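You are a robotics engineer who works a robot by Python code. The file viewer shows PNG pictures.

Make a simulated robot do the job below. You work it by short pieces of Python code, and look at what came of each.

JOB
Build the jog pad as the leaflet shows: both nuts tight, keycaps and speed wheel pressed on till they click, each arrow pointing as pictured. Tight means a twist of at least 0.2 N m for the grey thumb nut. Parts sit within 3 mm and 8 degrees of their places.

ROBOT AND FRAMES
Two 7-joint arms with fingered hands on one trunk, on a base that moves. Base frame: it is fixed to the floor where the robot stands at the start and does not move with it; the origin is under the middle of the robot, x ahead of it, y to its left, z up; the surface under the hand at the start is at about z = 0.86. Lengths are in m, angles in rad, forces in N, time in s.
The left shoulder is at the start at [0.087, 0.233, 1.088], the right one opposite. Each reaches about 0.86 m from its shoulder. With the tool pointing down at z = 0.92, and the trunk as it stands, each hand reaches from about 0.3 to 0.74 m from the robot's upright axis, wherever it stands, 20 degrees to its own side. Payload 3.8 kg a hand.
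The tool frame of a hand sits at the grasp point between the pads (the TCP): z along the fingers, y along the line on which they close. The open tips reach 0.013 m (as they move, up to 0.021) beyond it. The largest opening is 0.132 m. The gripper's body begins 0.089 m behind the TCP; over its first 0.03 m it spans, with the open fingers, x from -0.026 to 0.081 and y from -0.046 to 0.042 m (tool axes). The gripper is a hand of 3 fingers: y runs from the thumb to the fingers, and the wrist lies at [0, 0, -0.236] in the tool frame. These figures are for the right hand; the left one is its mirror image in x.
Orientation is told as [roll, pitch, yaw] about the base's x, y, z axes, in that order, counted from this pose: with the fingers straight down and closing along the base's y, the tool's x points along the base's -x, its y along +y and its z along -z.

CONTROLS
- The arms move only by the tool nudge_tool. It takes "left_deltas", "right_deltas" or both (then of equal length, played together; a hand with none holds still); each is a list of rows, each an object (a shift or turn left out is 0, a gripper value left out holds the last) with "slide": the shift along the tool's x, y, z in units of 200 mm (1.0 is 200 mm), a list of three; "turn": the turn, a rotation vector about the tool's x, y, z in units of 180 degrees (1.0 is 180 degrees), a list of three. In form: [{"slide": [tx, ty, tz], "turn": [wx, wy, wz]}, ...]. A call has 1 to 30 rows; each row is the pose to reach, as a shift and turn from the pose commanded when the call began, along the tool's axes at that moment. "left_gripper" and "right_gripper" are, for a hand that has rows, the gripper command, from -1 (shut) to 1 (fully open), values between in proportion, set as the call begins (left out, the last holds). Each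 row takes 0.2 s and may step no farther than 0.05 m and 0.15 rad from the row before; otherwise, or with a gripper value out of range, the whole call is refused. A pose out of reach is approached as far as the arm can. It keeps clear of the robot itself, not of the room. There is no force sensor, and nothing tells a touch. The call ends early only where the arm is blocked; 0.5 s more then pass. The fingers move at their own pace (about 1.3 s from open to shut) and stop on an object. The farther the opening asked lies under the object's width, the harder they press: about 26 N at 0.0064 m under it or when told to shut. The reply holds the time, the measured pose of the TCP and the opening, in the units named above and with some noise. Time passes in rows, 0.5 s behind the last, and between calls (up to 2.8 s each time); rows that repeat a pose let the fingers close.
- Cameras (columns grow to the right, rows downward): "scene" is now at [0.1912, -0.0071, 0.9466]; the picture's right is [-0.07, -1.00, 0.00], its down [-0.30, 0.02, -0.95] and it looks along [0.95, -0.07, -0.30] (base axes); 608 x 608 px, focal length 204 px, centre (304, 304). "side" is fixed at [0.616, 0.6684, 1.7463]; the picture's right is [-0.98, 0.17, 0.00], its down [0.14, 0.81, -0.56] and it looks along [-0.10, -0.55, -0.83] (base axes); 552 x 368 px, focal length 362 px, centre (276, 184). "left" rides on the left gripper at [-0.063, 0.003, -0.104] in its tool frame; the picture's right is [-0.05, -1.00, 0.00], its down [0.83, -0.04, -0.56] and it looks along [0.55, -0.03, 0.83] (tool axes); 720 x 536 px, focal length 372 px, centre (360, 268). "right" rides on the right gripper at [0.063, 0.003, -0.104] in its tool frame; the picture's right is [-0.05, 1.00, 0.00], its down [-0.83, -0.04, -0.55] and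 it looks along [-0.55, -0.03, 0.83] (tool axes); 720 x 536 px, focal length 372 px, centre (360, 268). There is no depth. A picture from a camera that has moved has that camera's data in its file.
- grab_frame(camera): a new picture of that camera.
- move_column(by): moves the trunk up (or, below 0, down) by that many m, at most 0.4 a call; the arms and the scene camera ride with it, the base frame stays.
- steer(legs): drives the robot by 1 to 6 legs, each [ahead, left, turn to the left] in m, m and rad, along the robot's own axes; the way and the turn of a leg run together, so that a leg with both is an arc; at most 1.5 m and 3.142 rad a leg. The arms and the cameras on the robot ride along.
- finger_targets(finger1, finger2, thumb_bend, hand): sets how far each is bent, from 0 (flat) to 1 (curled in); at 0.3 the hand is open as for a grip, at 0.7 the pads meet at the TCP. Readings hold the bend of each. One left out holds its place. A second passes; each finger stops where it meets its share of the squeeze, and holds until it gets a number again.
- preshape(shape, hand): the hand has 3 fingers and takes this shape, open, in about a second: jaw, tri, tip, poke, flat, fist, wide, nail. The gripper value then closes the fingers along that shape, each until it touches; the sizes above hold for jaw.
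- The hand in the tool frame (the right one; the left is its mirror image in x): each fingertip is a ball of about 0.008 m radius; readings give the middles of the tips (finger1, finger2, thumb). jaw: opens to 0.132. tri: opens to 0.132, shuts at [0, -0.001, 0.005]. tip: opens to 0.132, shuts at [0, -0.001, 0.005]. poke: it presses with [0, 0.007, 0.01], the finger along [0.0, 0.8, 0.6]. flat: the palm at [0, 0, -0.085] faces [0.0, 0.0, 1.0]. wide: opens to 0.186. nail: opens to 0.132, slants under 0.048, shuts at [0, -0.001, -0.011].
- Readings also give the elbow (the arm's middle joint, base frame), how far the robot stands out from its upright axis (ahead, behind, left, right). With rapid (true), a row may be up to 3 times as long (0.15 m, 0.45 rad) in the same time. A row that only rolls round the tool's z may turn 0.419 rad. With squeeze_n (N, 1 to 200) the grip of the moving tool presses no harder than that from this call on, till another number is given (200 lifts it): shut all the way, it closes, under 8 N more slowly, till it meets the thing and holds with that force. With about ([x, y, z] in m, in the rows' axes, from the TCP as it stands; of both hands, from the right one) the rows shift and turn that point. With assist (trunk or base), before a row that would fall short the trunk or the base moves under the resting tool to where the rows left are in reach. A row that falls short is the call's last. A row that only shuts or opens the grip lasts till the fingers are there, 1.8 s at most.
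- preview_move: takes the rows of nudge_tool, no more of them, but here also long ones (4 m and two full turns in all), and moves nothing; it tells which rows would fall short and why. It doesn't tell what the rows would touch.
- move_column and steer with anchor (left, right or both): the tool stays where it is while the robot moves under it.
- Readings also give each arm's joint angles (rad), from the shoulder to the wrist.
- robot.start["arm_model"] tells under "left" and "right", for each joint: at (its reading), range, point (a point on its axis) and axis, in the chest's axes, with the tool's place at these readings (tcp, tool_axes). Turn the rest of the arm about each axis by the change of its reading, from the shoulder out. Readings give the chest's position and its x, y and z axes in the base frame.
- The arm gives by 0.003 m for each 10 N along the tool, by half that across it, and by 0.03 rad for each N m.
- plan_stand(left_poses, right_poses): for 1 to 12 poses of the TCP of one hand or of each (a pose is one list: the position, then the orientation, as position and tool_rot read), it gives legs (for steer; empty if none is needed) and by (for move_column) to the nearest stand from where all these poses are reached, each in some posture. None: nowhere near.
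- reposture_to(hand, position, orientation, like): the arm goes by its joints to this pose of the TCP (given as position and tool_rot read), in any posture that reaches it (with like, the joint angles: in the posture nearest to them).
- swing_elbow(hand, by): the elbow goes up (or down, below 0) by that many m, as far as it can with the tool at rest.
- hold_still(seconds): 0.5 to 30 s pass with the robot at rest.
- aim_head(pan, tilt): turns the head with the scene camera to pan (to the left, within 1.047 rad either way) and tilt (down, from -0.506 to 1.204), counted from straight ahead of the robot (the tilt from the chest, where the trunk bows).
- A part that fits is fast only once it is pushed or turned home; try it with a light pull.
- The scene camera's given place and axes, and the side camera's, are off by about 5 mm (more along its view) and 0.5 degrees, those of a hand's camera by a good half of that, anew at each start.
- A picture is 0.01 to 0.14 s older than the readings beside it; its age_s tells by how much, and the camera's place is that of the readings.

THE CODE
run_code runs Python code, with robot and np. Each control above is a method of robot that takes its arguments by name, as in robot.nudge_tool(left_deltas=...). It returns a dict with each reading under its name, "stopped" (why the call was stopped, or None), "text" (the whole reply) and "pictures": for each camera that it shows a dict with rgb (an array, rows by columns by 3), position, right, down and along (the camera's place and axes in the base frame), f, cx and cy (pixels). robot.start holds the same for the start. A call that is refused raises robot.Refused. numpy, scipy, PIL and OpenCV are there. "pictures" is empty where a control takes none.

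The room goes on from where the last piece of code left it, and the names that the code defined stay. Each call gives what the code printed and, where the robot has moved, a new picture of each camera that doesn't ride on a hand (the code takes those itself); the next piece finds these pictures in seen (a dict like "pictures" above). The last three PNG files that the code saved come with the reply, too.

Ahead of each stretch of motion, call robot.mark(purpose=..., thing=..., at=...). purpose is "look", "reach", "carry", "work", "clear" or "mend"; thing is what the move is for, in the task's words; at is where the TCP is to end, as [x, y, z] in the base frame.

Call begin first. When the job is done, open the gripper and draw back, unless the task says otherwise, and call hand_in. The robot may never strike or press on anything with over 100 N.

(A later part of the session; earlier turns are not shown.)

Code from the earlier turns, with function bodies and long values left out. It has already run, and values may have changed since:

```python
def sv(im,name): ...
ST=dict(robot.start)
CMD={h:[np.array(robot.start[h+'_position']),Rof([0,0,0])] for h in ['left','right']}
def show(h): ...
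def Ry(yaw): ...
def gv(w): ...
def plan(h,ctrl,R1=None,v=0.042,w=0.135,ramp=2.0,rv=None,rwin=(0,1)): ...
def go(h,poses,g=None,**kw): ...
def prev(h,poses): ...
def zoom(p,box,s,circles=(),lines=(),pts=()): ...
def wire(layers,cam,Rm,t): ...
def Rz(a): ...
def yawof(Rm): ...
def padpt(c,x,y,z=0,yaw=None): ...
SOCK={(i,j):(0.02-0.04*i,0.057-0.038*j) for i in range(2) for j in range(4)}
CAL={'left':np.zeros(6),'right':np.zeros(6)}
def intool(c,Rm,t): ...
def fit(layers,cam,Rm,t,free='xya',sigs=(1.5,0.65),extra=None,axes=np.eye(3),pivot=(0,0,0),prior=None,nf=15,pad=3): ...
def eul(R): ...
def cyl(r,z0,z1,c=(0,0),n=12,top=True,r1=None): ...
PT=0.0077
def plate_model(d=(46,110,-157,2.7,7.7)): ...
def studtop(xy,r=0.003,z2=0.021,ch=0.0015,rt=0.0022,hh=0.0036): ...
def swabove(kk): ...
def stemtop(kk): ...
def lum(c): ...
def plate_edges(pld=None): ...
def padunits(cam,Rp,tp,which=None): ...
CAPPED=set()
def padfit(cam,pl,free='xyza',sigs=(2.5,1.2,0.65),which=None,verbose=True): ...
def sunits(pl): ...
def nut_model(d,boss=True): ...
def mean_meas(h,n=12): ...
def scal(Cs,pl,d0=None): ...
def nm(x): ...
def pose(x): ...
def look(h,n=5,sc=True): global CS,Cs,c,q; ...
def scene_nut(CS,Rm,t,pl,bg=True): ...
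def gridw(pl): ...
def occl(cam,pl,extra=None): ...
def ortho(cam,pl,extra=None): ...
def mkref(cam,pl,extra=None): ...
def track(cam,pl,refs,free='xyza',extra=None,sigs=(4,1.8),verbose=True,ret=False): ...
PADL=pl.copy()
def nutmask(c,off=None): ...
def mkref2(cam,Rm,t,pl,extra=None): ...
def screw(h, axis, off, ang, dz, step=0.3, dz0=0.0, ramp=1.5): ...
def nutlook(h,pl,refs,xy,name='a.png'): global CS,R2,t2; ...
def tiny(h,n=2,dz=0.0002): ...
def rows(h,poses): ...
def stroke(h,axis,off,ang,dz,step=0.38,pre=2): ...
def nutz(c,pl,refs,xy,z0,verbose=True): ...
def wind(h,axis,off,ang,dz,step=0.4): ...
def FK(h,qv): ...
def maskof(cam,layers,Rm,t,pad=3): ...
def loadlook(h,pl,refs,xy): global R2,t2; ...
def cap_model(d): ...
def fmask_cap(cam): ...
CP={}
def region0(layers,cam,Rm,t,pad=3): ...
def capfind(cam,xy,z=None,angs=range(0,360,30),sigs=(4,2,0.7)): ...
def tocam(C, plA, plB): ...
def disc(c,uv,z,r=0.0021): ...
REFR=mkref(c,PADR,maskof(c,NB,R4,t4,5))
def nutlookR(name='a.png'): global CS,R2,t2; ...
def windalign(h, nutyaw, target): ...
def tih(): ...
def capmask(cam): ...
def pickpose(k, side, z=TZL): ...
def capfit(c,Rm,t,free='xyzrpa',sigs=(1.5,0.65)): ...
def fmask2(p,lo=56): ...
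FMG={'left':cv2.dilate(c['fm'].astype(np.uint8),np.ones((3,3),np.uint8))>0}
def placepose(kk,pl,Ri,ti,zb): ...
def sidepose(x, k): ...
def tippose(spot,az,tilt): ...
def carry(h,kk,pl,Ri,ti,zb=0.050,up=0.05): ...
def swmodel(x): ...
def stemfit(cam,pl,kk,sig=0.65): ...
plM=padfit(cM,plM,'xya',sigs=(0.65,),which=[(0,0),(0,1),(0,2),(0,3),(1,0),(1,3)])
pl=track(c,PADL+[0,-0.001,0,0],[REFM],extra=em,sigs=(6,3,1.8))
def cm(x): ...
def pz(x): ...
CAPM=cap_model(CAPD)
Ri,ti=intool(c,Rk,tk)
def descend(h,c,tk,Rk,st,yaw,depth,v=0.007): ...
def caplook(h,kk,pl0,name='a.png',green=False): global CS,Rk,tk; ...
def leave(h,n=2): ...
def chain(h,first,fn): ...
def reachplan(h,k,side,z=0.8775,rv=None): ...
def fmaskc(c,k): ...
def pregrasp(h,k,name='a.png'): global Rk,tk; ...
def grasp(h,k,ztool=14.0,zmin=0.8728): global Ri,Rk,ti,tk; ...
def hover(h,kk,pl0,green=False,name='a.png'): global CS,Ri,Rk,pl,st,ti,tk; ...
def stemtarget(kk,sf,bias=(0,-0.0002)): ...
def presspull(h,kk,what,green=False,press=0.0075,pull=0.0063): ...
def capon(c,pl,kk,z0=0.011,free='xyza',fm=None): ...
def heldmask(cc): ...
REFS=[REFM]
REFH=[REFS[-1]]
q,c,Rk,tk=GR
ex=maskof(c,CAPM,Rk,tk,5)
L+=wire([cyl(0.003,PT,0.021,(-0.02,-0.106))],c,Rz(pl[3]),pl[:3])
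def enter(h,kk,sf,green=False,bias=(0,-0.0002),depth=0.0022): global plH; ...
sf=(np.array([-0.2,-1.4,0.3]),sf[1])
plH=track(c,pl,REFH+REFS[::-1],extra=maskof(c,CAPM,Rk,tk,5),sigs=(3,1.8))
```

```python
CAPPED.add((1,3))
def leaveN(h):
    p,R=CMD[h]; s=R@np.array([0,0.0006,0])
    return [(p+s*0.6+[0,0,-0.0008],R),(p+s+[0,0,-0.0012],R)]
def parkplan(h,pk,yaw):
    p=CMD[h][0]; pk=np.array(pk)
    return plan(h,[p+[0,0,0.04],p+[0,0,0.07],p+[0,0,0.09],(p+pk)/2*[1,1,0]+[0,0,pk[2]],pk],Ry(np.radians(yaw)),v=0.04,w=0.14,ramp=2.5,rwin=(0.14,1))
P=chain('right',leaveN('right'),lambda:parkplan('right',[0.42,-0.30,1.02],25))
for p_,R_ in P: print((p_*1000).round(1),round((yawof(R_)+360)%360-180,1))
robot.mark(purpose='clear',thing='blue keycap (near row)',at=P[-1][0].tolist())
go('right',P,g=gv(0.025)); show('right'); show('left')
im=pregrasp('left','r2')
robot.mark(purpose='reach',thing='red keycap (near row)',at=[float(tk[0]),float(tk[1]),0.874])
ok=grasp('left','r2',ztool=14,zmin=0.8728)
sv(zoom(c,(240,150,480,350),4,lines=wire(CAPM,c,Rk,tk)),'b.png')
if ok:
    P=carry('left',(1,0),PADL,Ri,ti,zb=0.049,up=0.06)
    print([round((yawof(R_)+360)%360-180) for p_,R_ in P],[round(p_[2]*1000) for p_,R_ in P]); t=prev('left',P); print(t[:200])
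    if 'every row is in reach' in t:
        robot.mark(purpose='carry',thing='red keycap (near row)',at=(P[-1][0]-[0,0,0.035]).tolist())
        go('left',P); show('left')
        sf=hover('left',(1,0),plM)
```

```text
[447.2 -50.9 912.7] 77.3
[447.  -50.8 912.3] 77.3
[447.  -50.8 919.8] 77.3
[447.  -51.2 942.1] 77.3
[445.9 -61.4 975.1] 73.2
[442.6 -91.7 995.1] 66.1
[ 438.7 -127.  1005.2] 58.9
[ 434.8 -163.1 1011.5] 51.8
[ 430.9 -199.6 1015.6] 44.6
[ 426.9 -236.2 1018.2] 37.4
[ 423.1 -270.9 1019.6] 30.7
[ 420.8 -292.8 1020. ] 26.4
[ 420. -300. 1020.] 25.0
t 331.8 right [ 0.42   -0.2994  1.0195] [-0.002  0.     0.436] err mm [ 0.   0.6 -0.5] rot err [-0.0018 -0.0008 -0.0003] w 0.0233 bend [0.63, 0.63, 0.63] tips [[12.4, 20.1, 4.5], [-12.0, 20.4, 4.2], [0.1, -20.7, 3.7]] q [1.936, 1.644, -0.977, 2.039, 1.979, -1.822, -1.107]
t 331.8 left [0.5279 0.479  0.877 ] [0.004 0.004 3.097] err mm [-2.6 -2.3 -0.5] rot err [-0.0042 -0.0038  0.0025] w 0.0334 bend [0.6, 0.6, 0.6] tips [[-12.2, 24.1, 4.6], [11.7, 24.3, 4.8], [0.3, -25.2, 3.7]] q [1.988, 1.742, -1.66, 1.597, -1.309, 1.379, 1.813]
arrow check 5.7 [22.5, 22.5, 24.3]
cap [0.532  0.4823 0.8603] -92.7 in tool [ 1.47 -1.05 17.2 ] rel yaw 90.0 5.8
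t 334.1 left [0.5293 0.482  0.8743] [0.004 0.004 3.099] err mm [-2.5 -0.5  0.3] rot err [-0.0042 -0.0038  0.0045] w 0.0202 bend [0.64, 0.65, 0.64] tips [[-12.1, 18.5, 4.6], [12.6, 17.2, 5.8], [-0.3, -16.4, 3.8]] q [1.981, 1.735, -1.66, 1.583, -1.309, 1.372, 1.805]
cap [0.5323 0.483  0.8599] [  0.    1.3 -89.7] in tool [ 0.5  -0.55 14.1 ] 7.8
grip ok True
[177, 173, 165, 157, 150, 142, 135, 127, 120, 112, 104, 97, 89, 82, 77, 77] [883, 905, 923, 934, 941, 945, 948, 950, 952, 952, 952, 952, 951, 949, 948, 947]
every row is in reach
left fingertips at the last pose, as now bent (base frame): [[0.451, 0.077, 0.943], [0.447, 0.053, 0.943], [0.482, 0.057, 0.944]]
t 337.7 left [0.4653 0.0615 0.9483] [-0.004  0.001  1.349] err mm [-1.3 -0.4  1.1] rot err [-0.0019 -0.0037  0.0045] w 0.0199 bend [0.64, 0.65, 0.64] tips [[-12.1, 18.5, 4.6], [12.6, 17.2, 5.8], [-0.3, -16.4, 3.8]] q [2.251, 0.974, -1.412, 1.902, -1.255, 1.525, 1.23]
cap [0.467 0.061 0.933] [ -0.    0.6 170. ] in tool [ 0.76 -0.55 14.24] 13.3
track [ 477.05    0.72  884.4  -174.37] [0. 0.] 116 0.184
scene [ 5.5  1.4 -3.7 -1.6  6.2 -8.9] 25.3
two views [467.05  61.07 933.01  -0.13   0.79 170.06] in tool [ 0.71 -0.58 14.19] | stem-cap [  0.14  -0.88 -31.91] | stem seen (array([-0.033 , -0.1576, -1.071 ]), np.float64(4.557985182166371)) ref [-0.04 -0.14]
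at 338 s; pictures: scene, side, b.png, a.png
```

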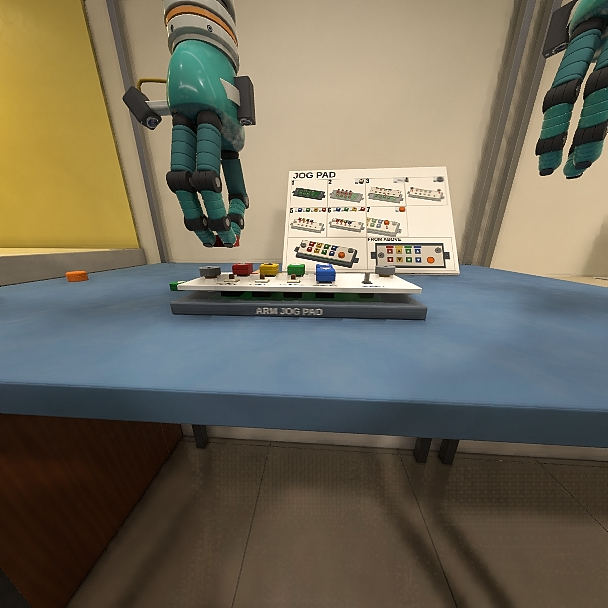

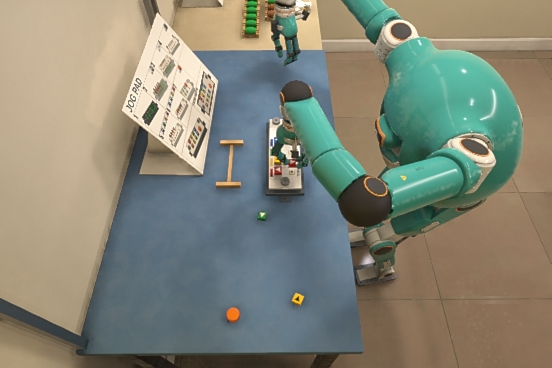

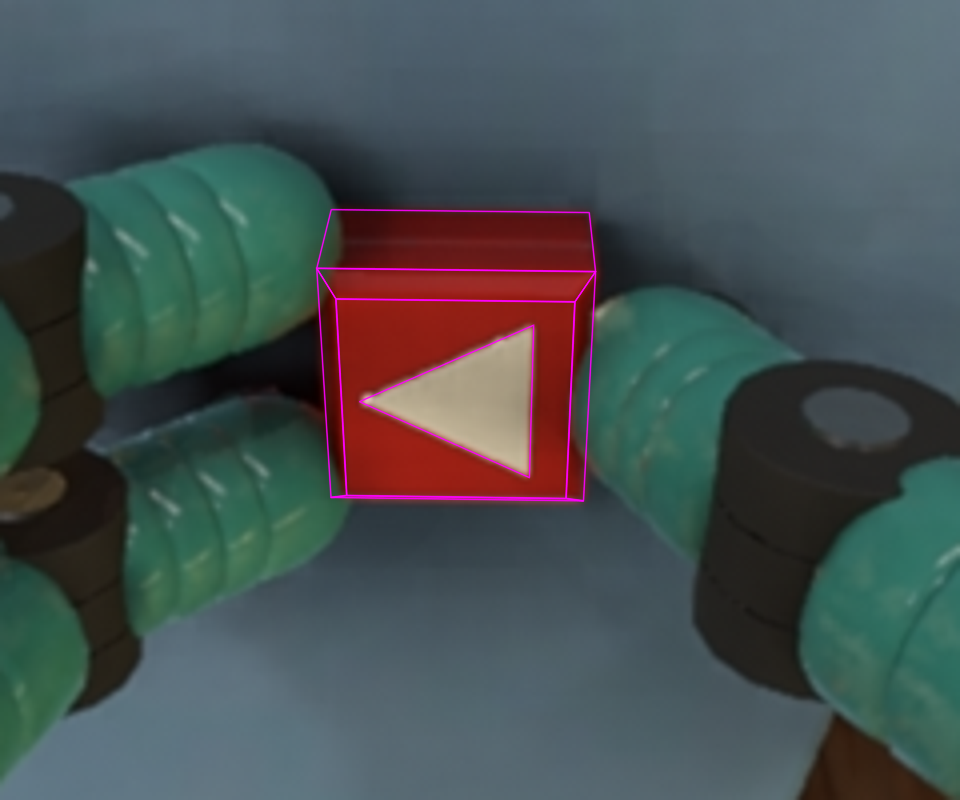

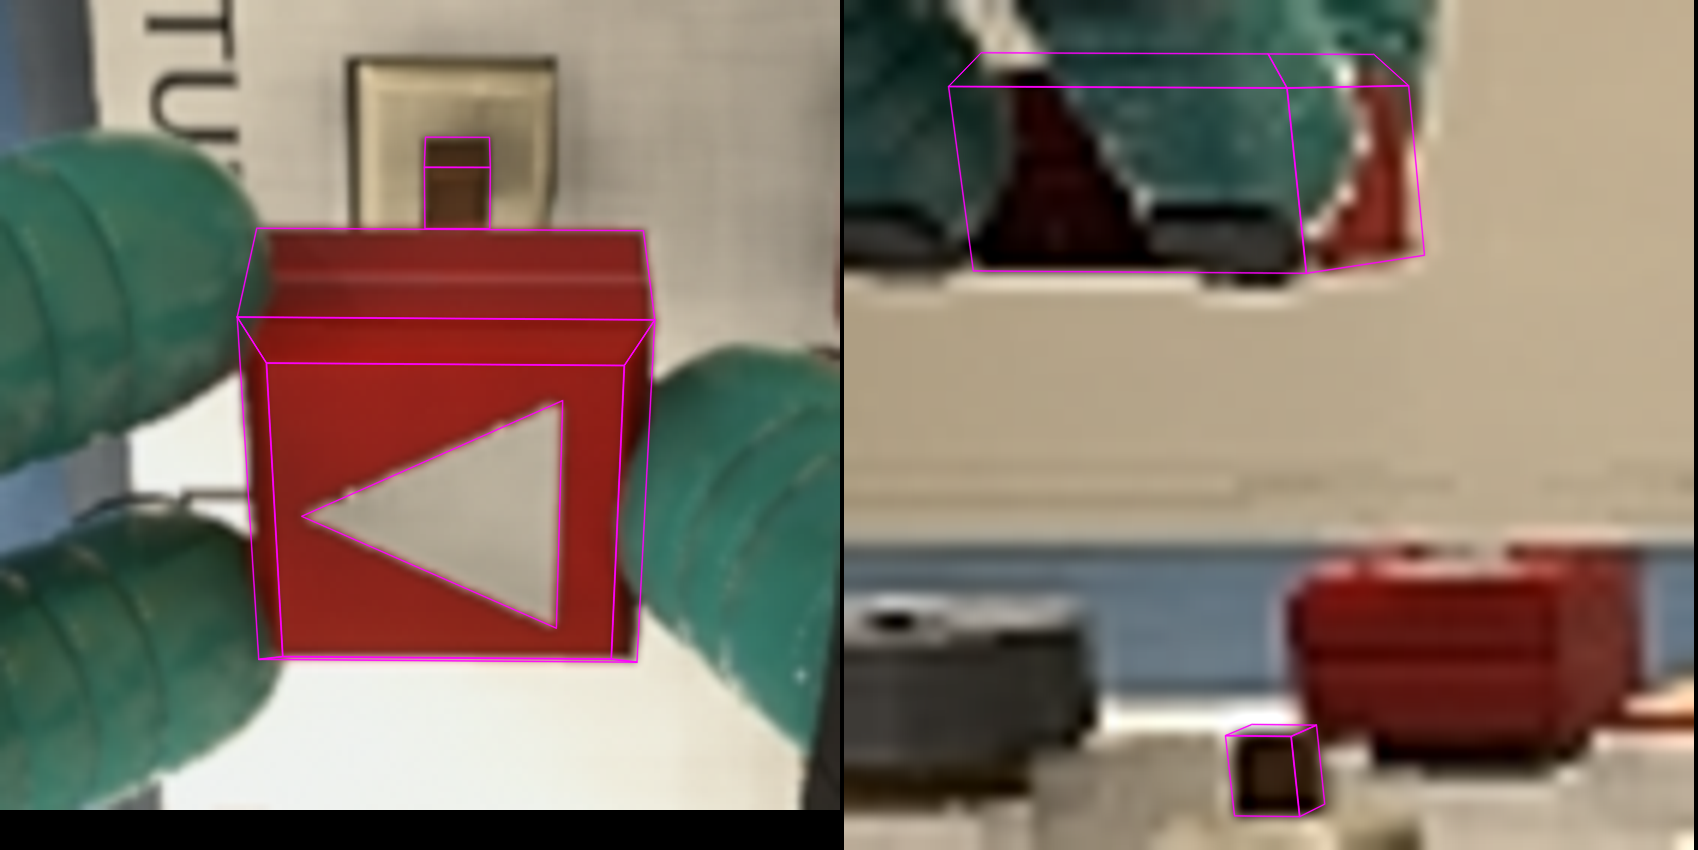

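```python
if enter('left',(1,0),sf,bias=(0,-0.0004),depth=0.0024): presspull('left',(1,0),'red keycap (near row)',press=0.0075,pull=0.0058)
```

```text
move mm [  0.08  -1.28 -34.31] turn -0.59
t 339.5 left [0.4661 0.0591 0.9149] [-0.005  0.005  1.342] err mm [-0.6 -1.5  2. ] rot err [-0.006  -0.0037  0.0077] w 0.0198 bend [0.64, 0.65, 0.64] tips [[-12.1, 18.5, 4.6], [12.6, 17.2, 5.8], [-0.4, -16.6, 2.0]] q [2.194, 0.956, -1.438, 1.927, -1.321, 1.473, 1.244]
cap shift in hand [ 0.07  0.28 -0.  ] 6dof [ 0.7 -0.5 14. ] [  0.2   1.5 169.5] | hand off [ 0.44 -0.69  1.  ] | cap bottom over pad origin: by hand 15.3 by ray 17.1 side 0.12
entered free? 1.0 0.28
t 340.6 left [0.4645 0.0596 0.9082] [-0.005  0.005  1.342] err mm [-2.2 -1.   2.8] rot err [-0.006  -0.0037  0.0077] w 0.0201 bend [0.64, 0.65, 0.64] tips [[-12.1, 18.5, 4.6], [11.7, 16.0, 4.4], [-0.4, -16.6, 2.0]] q [2.185, 0.955, -1.442, 1.93, -1.332, 1.464, 1.246]
cap shift in hand [ 0.63  0.1  -0.  ] 6dof [ 0.7 -0.2 13. ] [  0.2  -0.2 169.4] | hand off [ 0.08 -0.51  2.81] | cap bottom over pad origin: by hand 9.61 by ray 12.16 side -0.11
t 341.3 left [0.4667 0.0591 0.9104] [-0.002  0.003  1.339] err mm [-0.  -1.5 -0.8] rot err [-0.0034 -0.0012  0.0047] w 0.0197 bend [0.64, 0.65, 0.64] tips [[-12.1, 18.5, 4.6], [12.6, 16.0, 5.0], [0.5, -17.5, 4.5]] q [2.187, 0.956, -1.44, 1.93, -1.328, 1.47, 1.246]
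cap shift in hand [ 0.19  0.01 -0.  ] 6dof [ 0.8 -0.5 13.7] [  0.5   0.5 169.8] | hand off [-0.12 -0.22 -2.01] | cap bottom over pad origin: by hand 10.59 by ray 12.04 side -0.26
at 341 s; pictures: scene, side, a.png, b.png, c.png
```

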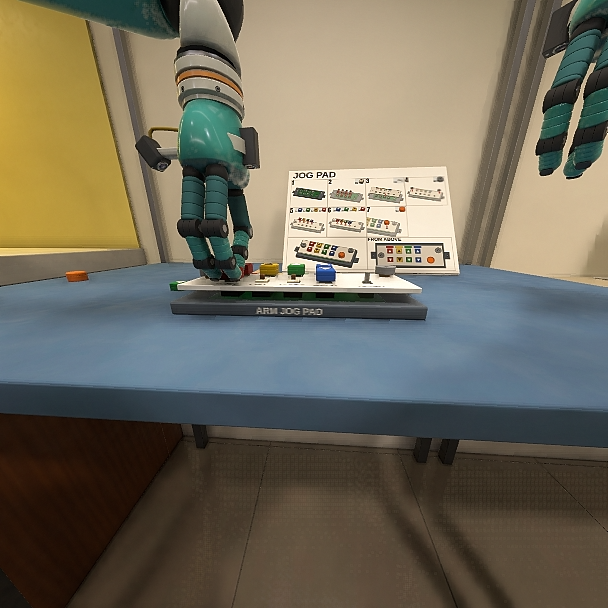

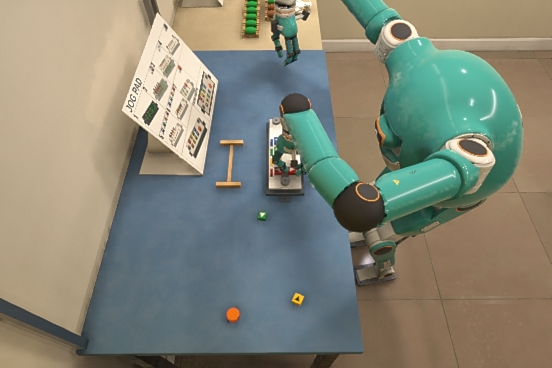

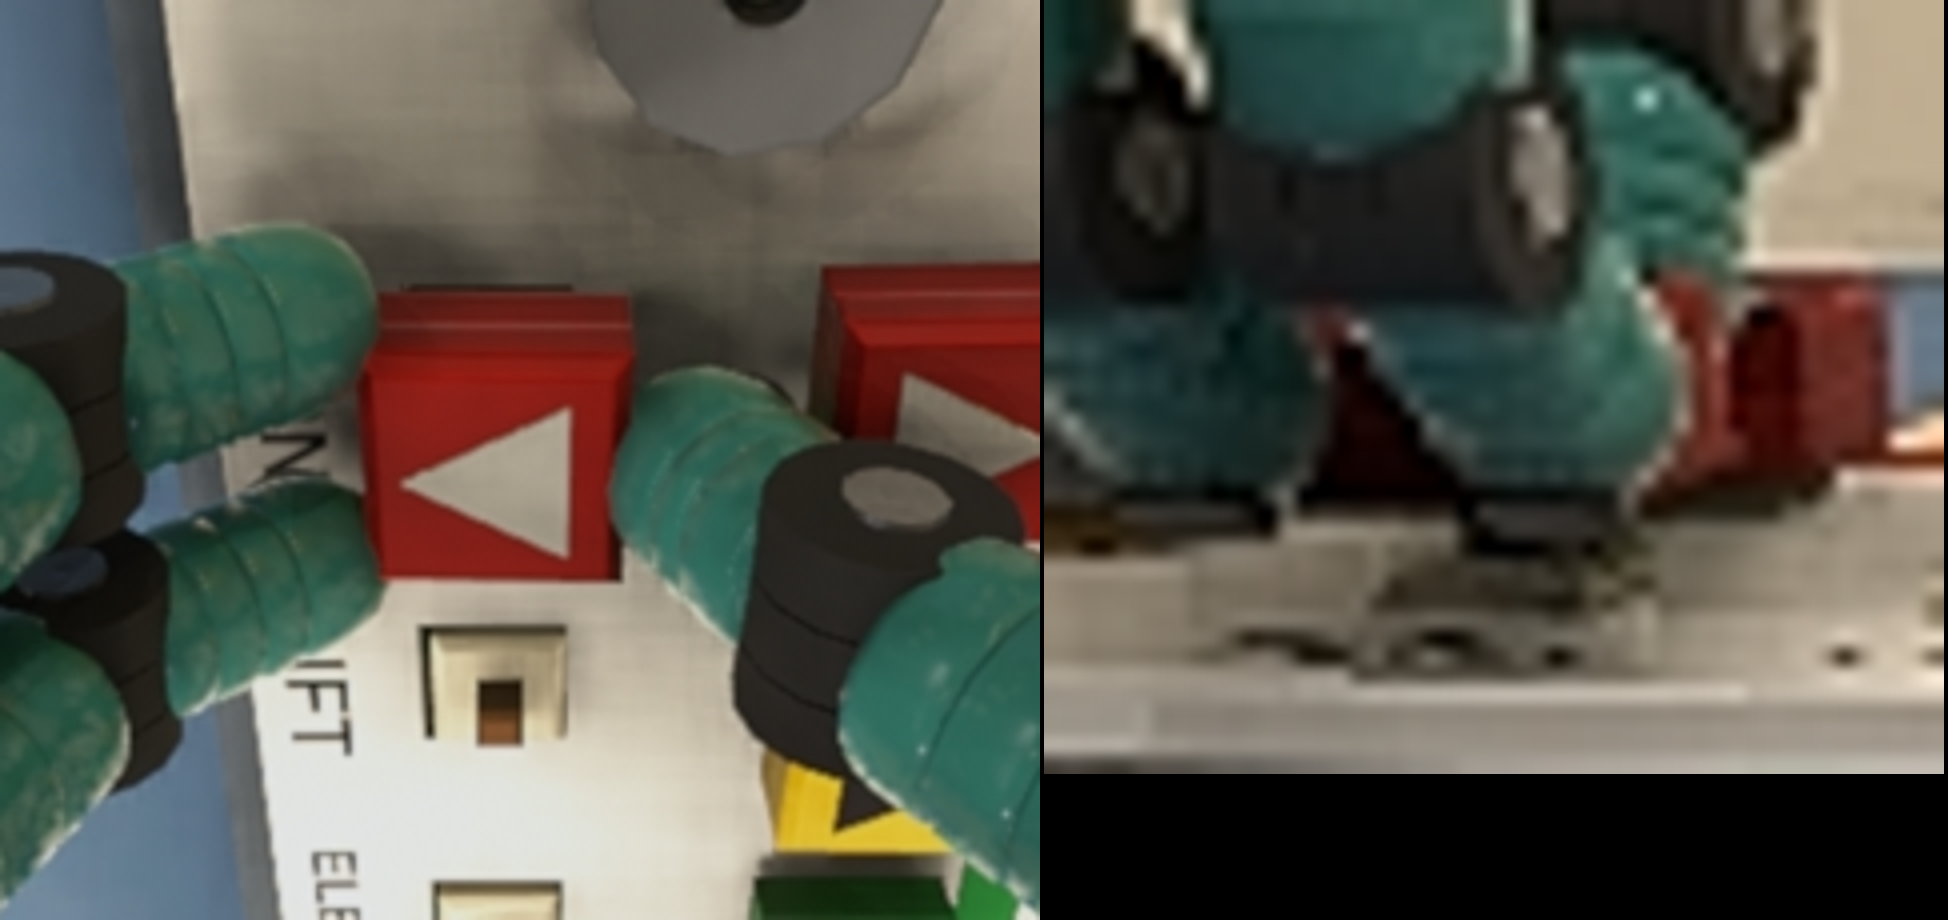

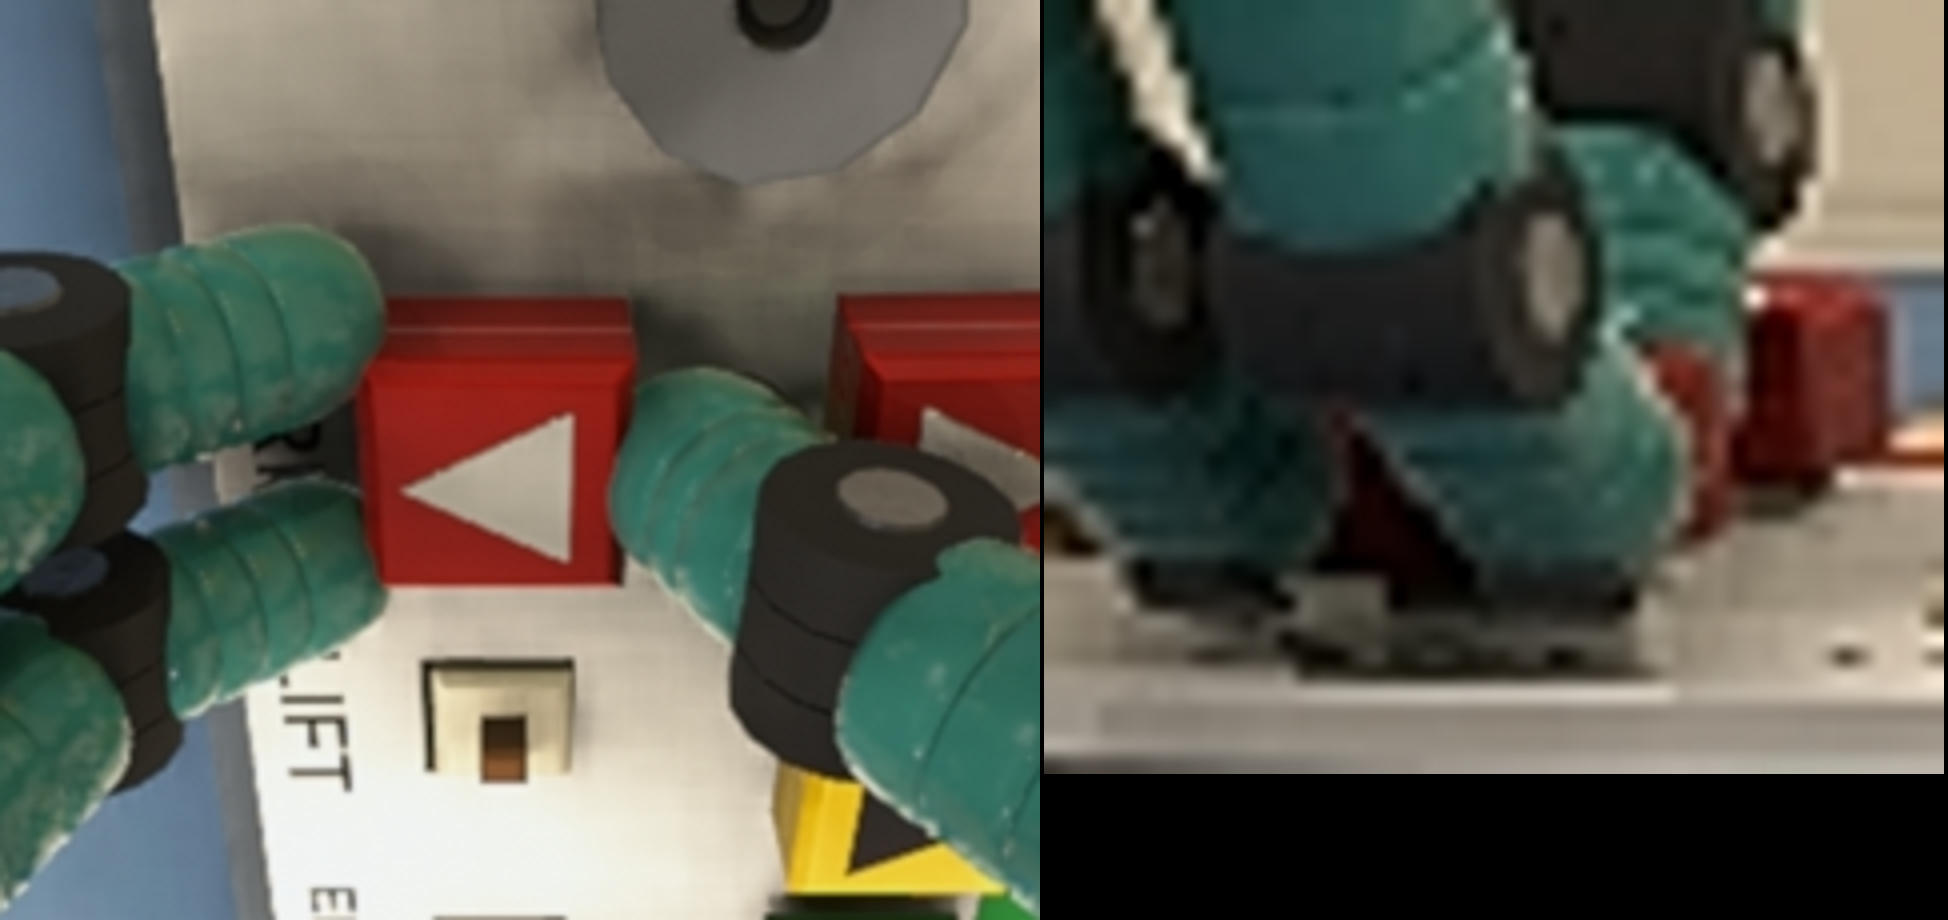

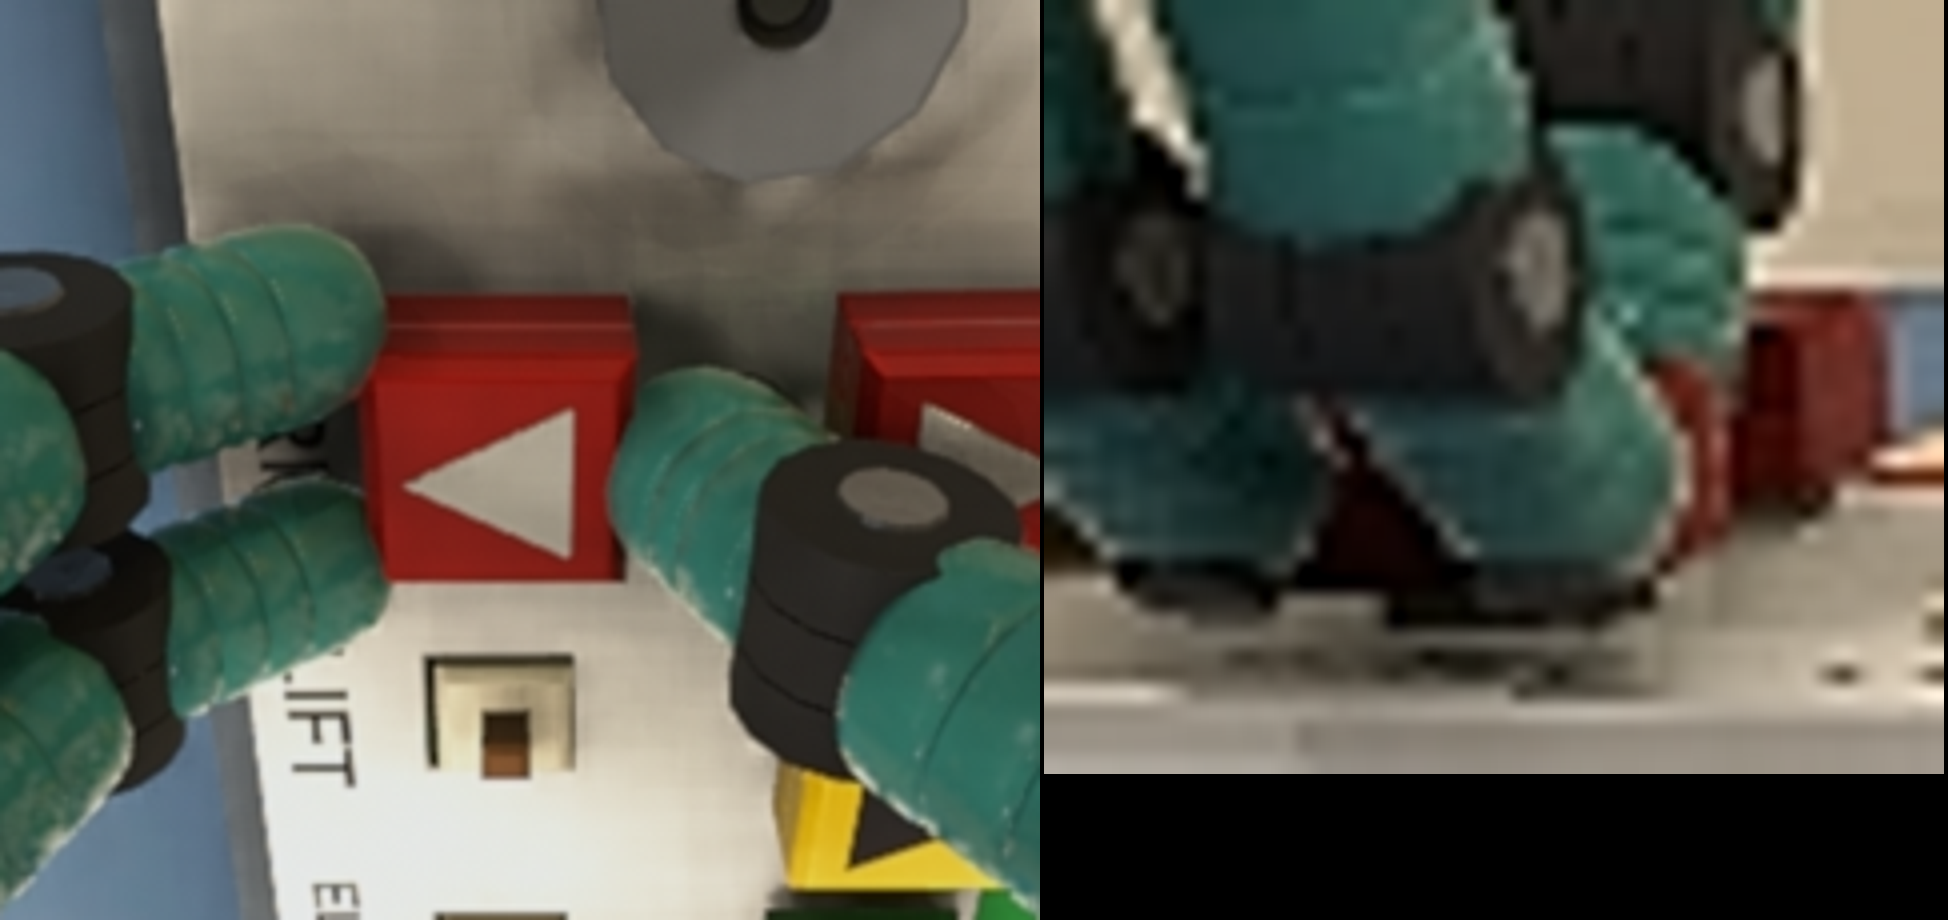

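```python
CAPPED.add((1,0))
def pregrasp(h,k,z0=0.8595):
    global Rk,tk
    look(h); c['fm']=fmask2(c) if k[0]!='g' else fmask2(c,72)
    Rk,tk,e,o=capfind(c,CP[k],z0,angs=np.degrees(CP[k][2])+np.array([0,90,180,270])); print('arrow check',round(e,1),o)
    Rk,tk,e=fit(CAPM,c,Rk,tk,'xyza',sigs=(1.2,0.65)); Ri_,ti_=intool(c,Rk,tk)
    print('cap',tk,eul(Rk)[2],'in tool',(ti_*1000).round(2),'rel yaw',round((eul(Rk)[2]-yawof(c['R'])+180+180)%360-180,1),round(e,1))
    return zoom(c,(240,130,480,330),4,lines=wire(CAPM,c,Rk,tk))
def grasp2(h,k,ztool=14.0,zmin=0.8728):
    global Rk,tk,Ri,ti
    p,R=CMD[h]; ti_=intool(c,Rk,tk)[1]; rel=np.radians((eul(Rk)[2]-yawof(c['R'])+45)%90-45)
    dz=min(ti_[2]-ztool*1e-3,p[2]-zmin); d=R@np.array([ti_[0]-0.0002,ti_[1]-0.0002,0])
    go(h,[(p+d*f-[0,0,dz*g],Rz(rel*f)@R) for f,g in ((0.7,0.1),(1,0.45),(1,0.8),(1,1))],g=gv(0.0305))
    p,R=CMD[h]; go(h,[(p+np.array([0,0,-0.0001])*i,R) for i in (1,2,3)],g=gv(0.016),squeeze_n=8); show(h)
    look(h,sc=False); c['fm']=fmask2(c) if k[0]!='g' else FMG[h]
    Rk,tk=capfit(c,Rk,tk); Ri,ti=intool(c,Rk,tk)
    ok=abs(ti[0])<0.0022 and ti[2]<0.0152 and 0.018<ST[h+'_gripper_width']<0.024 and np.abs(eul(Rk)[:2]).max()<3.5
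    print('grip ok',ok); return ok
CP['y2'][:2]+=[-0.0005,0.0008]
P=chain('left',leaveN('left'),lambda:reachplan('left','y2',-90,z=0.889))
for p_,R_ in P: print((p_*1000).round(1),round((yawof(R_)+360)%360-180,1))
robot.mark(purpose='reach',thing='yellow keycap (near row)',at=[CP['y2'][0],CP['y2'][1],0.8735])
go('left',P,g=gv(0.0255)); show('left')
sv(pregrasp('left','y2'),'a.png')
```

```text
[466.4  60.7 910.4] 76.4
[466.1  60.7 910. ] 76.4
[466.2  60.8 917.6] 76.4
[467.1  66.6 938.8] 77.3
[472.1  96.8 955.2] 84.3
[478.2 132.8 961.4] 91.6
[484.2 169.4 964.1] 98.9
[490.3 206.  964.9] 106.2
[496.4 242.6 964.2] 113.5
[502.5 279.2 962.1] 120.8
[508.6 315.6 958.4] 128.1
[514.6 351.7 952.2] 135.4
[520.4 386.6 941.2] 142.7
[524.6 411.6 918.1] 143.7
[525.  414.2 896.3] 143.7
[525.  414.2 889. ] 143.7
t 345.4 left [0.5223 0.4128 0.8887] [0.003 0.001 2.514] err mm [-2.7 -1.4 -0.3] rot err [-0.003  0.001  0.006] w 0.0269 bend [0.63, 0.62, 0.62] tips [[-12.0, 20.3, 4.8], [11.9, 20.5, 5.0], [0.0, -21.9, 3.9]] q [1.943, 1.696, -1.517, 1.751, -1.34, 1.433, 1.449]
arrow check 7.7 [15.1, 15.2, 16.2]
cap [0.5261 0.4147 0.86  ] -126.8 in tool [ 0.6  -1.04 28.96] rel yaw 89.5 7.8
at 345 s; pictures: scene, side, a.png
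```

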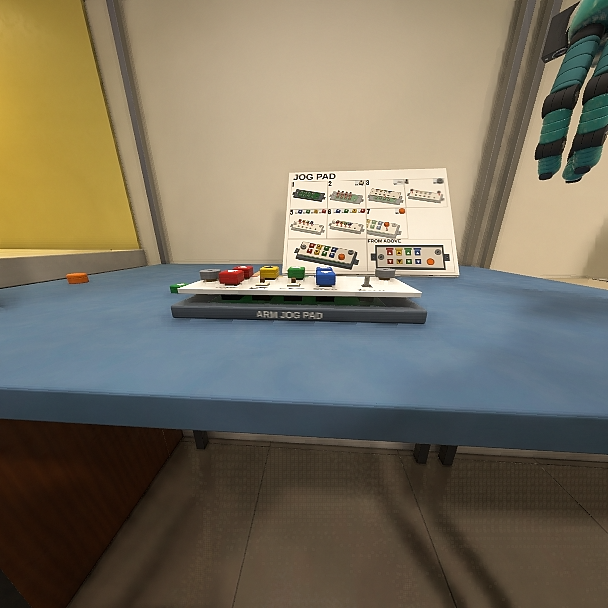

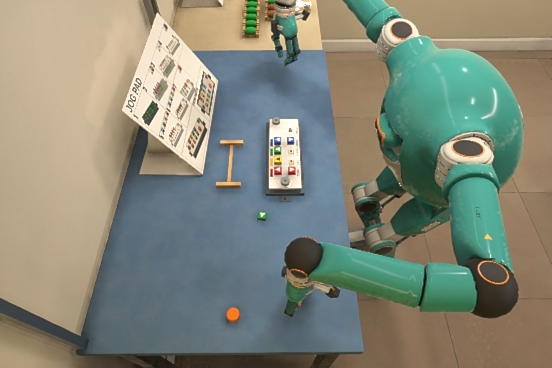

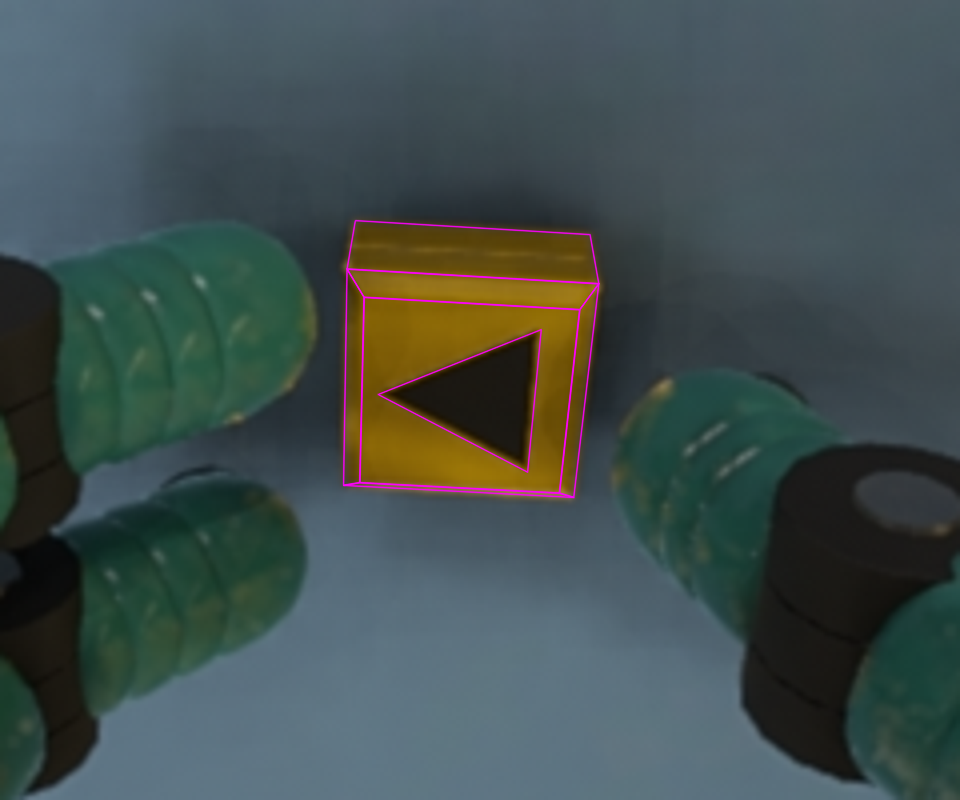

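```python
ok=grasp2('left','y2',ztool=14,zmin=0.8732)
sv(zoom(c,(240,150,480,350),4,lines=wire(CAPM,c,Rk,tk)),'b.png')
if ok:
    P=carry('left',(1,1),PADL,Ri,ti,zb=0.049,up=0.06)
    print([round((yawof(R_)+360)%360-180) for p_,R_ in P],[round(p_[2]*1000) for p_,R_ in P],[round(p_[1]*1000) for p_,R_ in P]); t=prev('left',P); print(t[:200])
    if 'every row is in reach' in t:
        robot.mark(purpose='carry',thing='yellow keycap (near row)',at=(P[-1][0]-[0,0,0.035]).tolist())
        go('left',P); show('left')
        sf=hover('left',(1,1),plM)
```

```text
t 347.6 left [0.5243 0.4138 0.8731] [0.002 0.002 2.504] err mm [-1.8 -1.2 -0.6] rot err [-0.0028 -0.0004  0.0047] w 0.0223 bend [0.65, 0.65, 0.63] tips [[-12.4, 16.8, 4.1], [11.7, 17.1, 5.1], [0.4, -17.6, 3.4]] q [1.913, 1.688, -1.525, 1.749, -1.354, 1.395, 1.44]
cap [0.5271 0.416  0.8591] [   0.4    2.1 -126.7] in tool [ 0.2  -1.4  14.63] 10.0
grip ok True
[143, 140, 134, 128, 123, 117, 112, 106, 100, 95, 89, 83, 80, 80] [883, 907, 926, 937, 944, 948, 951, 952, 953, 952, 952, 950, 948, 948] [414, 403, 373, 340, 305, 270, 235, 200, 165, 130, 94, 59, 33, 24]
every row is in reach
left fingertips at the last pose, as now bent (base frame): [[0.444, 0.038, 0.945], [0.44, 0.015, 0.944], [0.476, 0.02, 0.946]]
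t 350.9 left [0.4582 0.0244 0.9485] [0.    0.001 1.399] err mm [-0.9  0.1  0.8] rot err [-0.001   0.0002  0.0041] w 0.0215 bend [0.65, 0.65, 0.63] tips [[-12.3, 16.9, 5.6], [11.4, 16.8, 3.7], [0.4, -17.6, 3.4]] q [2.293, 0.866, -1.424, 1.847, -1.237, 1.515, 1.335]
cap [0.4605 0.024  0.9335] [  0.8   1.3 169.3] in tool [ 0.05 -1.41 14.18] 14.6
track [ 477.49    1.37  884.31 -174.54] [0. 0.] 92 0.163
scene [ 5.1  1.4 -3.7 -1.6  5.6 -8.9] 24.9
two views [460.49  24.45 934.28   0.7    0.93 169.19] in tool [-0.39 -1.31 13.45] | stem-cap [  0.6   -0.89 -33.27] | stem seen (array([-0.0174, -0.2419, -1.5554]), np.float64(4.532226689187796)) ref [0. 0.]
at 351 s; pictures: scene, side, b.png, a.png
```

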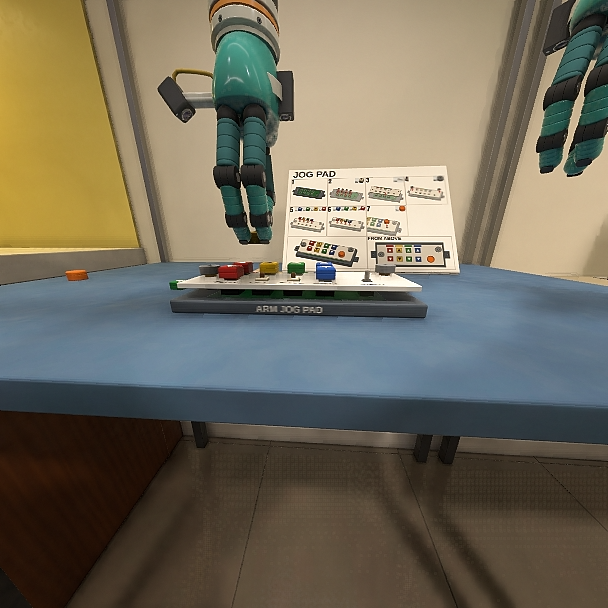

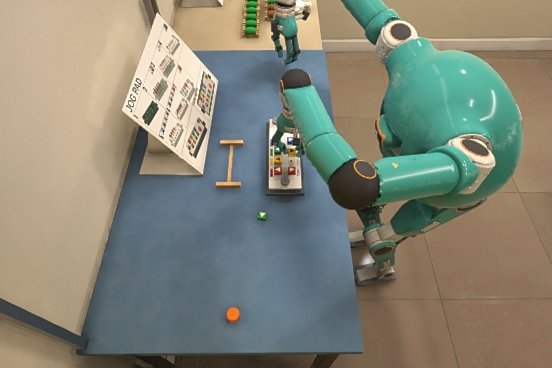

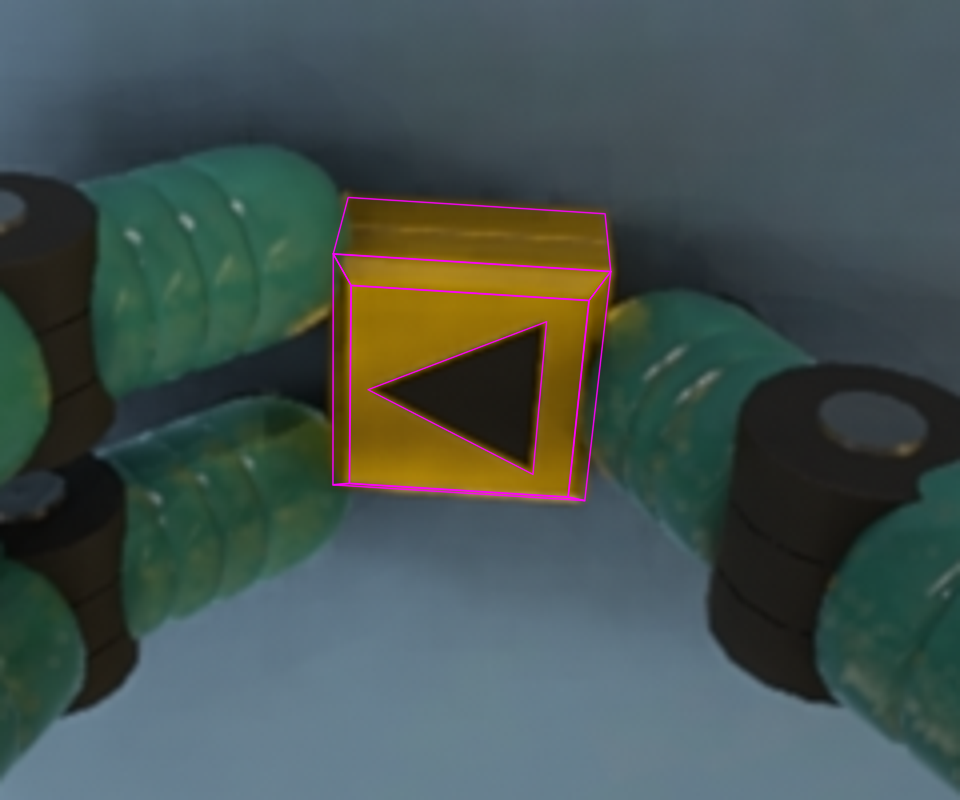

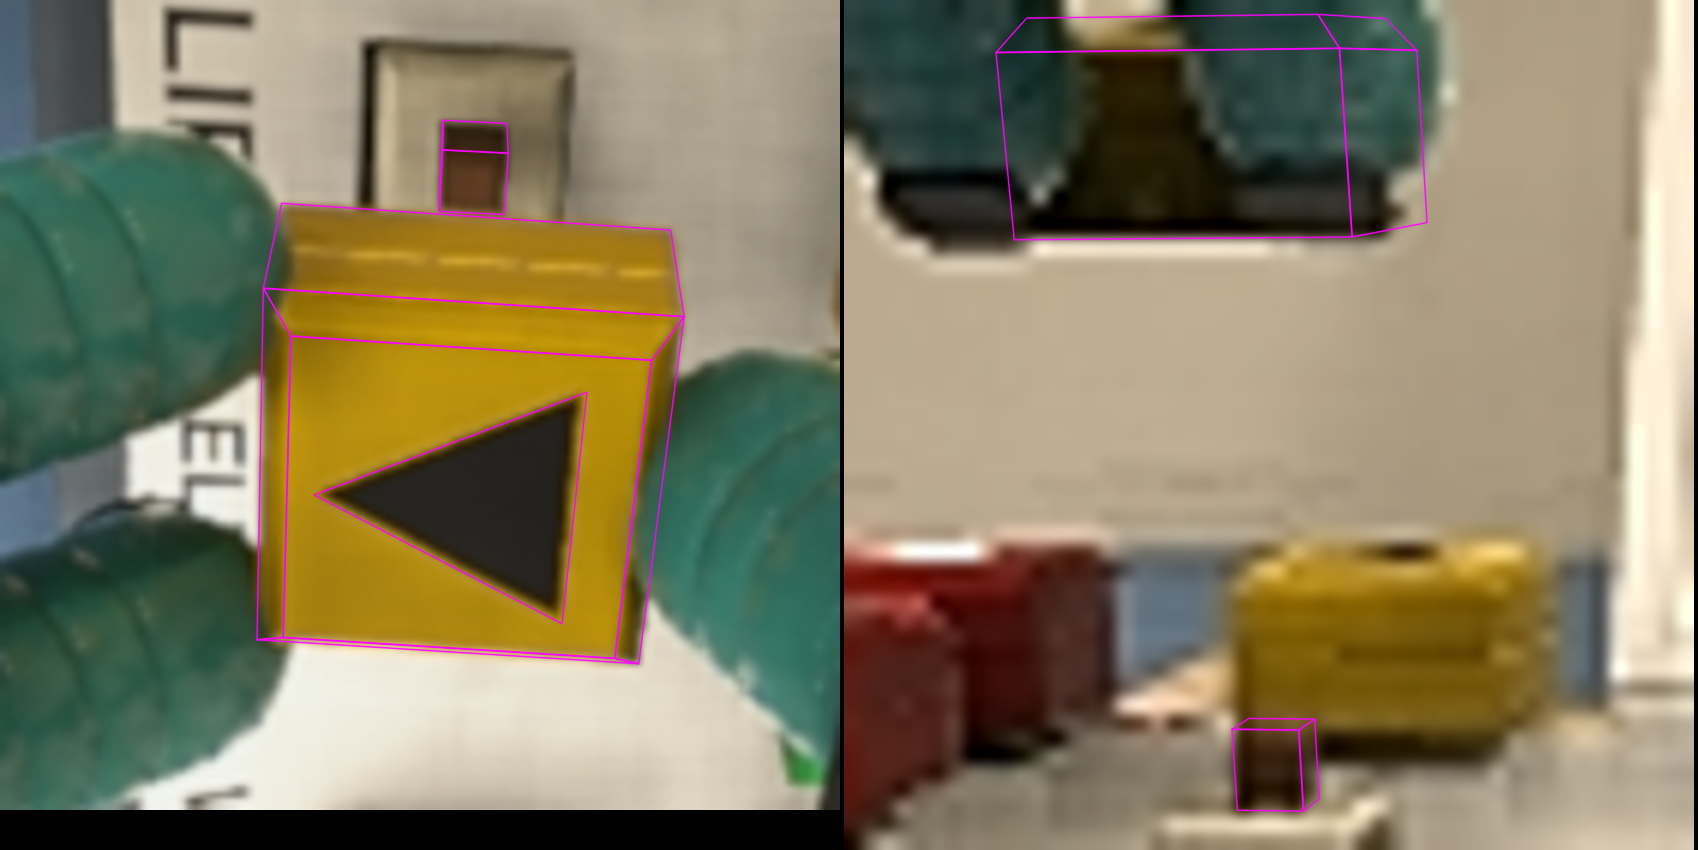

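```python
if enter('left',(1,1),sf,bias=(0,0.0001),depth=0.0022): presspull('left',(1,1),'yellow keycap (near row)',press=0.0075,pull=0.0058)
```

```text
move mm [  0.56  -1.03 -35.47] turn 0.03
t 352.8 left [0.4586 0.0224 0.914 ] [0.    0.002 1.4  ] err mm [-1.1 -0.9  1.7] rot err [-0.002   0.0003  0.0045] w 0.0215 bend [0.65, 0.65, 0.63] tips [[-12.3, 16.9, 5.6], [11.4, 16.8, 3.7], [0.4, -17.6, 3.4]] q [2.238, 0.85, -1.456, 1.871, -1.304, 1.461, 1.356]
cap shift in hand [ 0.06 -0.   -0.  ] 6dof [-0.1 -1.6 14.5] [ -0.9   2.1 169.5] | hand off [0.26 0.05 0.54] | cap bottom over pad origin: by hand 15.04 by ray 14.93 side 0.02
entered free? 0.54 0.06
t 354.1 left [0.4586 0.0222 0.9074] [-0.003  0.002  1.403] err mm [-1.1 -1.1  2.6] rot err [-0.0025 -0.0026  0.0075] w 0.02 bend [0.66, 0.65, 0.64] tips [[-11.9, 15.8, 4.3], [12.5, 16.5, 4.5], [0.4, -17.6, 3.4]] q [2.229, 0.846, -1.459, 1.876, -1.316, 1.452, 1.361]
cap shift in hand [ 0.42 -0.3  -0.  ] 6dof [-0.2 -1.6 14. ] [ -2.    0.8 169.2] | hand off [-0.03 -0.46  3.05] | cap bottom over pad origin: by hand 10.05 by ray 11.47 side 0.08
t 354.9 left [0.4588 0.0223 0.9094] [0.003 0.002 1.402] err mm [-0.9 -1.  -1.2] rot err [-0.0015  0.0033  0.0065] w 0.0198 bend [0.66, 0.65, 0.64] tips [[-11.9, 15.8, 4.3], [11.7, 16.2, 4.8], [0.1, -17.8, 4.3]] q [2.232, 0.846, -1.457, 1.873, -1.309, 1.457, 1.358]
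cap shift in hand [-0.22 -0.27 -0.  ] 6dof [ 0.  -1.4 15.5] [ -1.6  -0.1 168.9] | hand off [-0.15 -0.48 -1.62] | cap bottom over pad origin: by hand 11.18 by ray 11.61 side -0.04
at 355 s; pictures: scene, side, a.png, b.png, c.png
```

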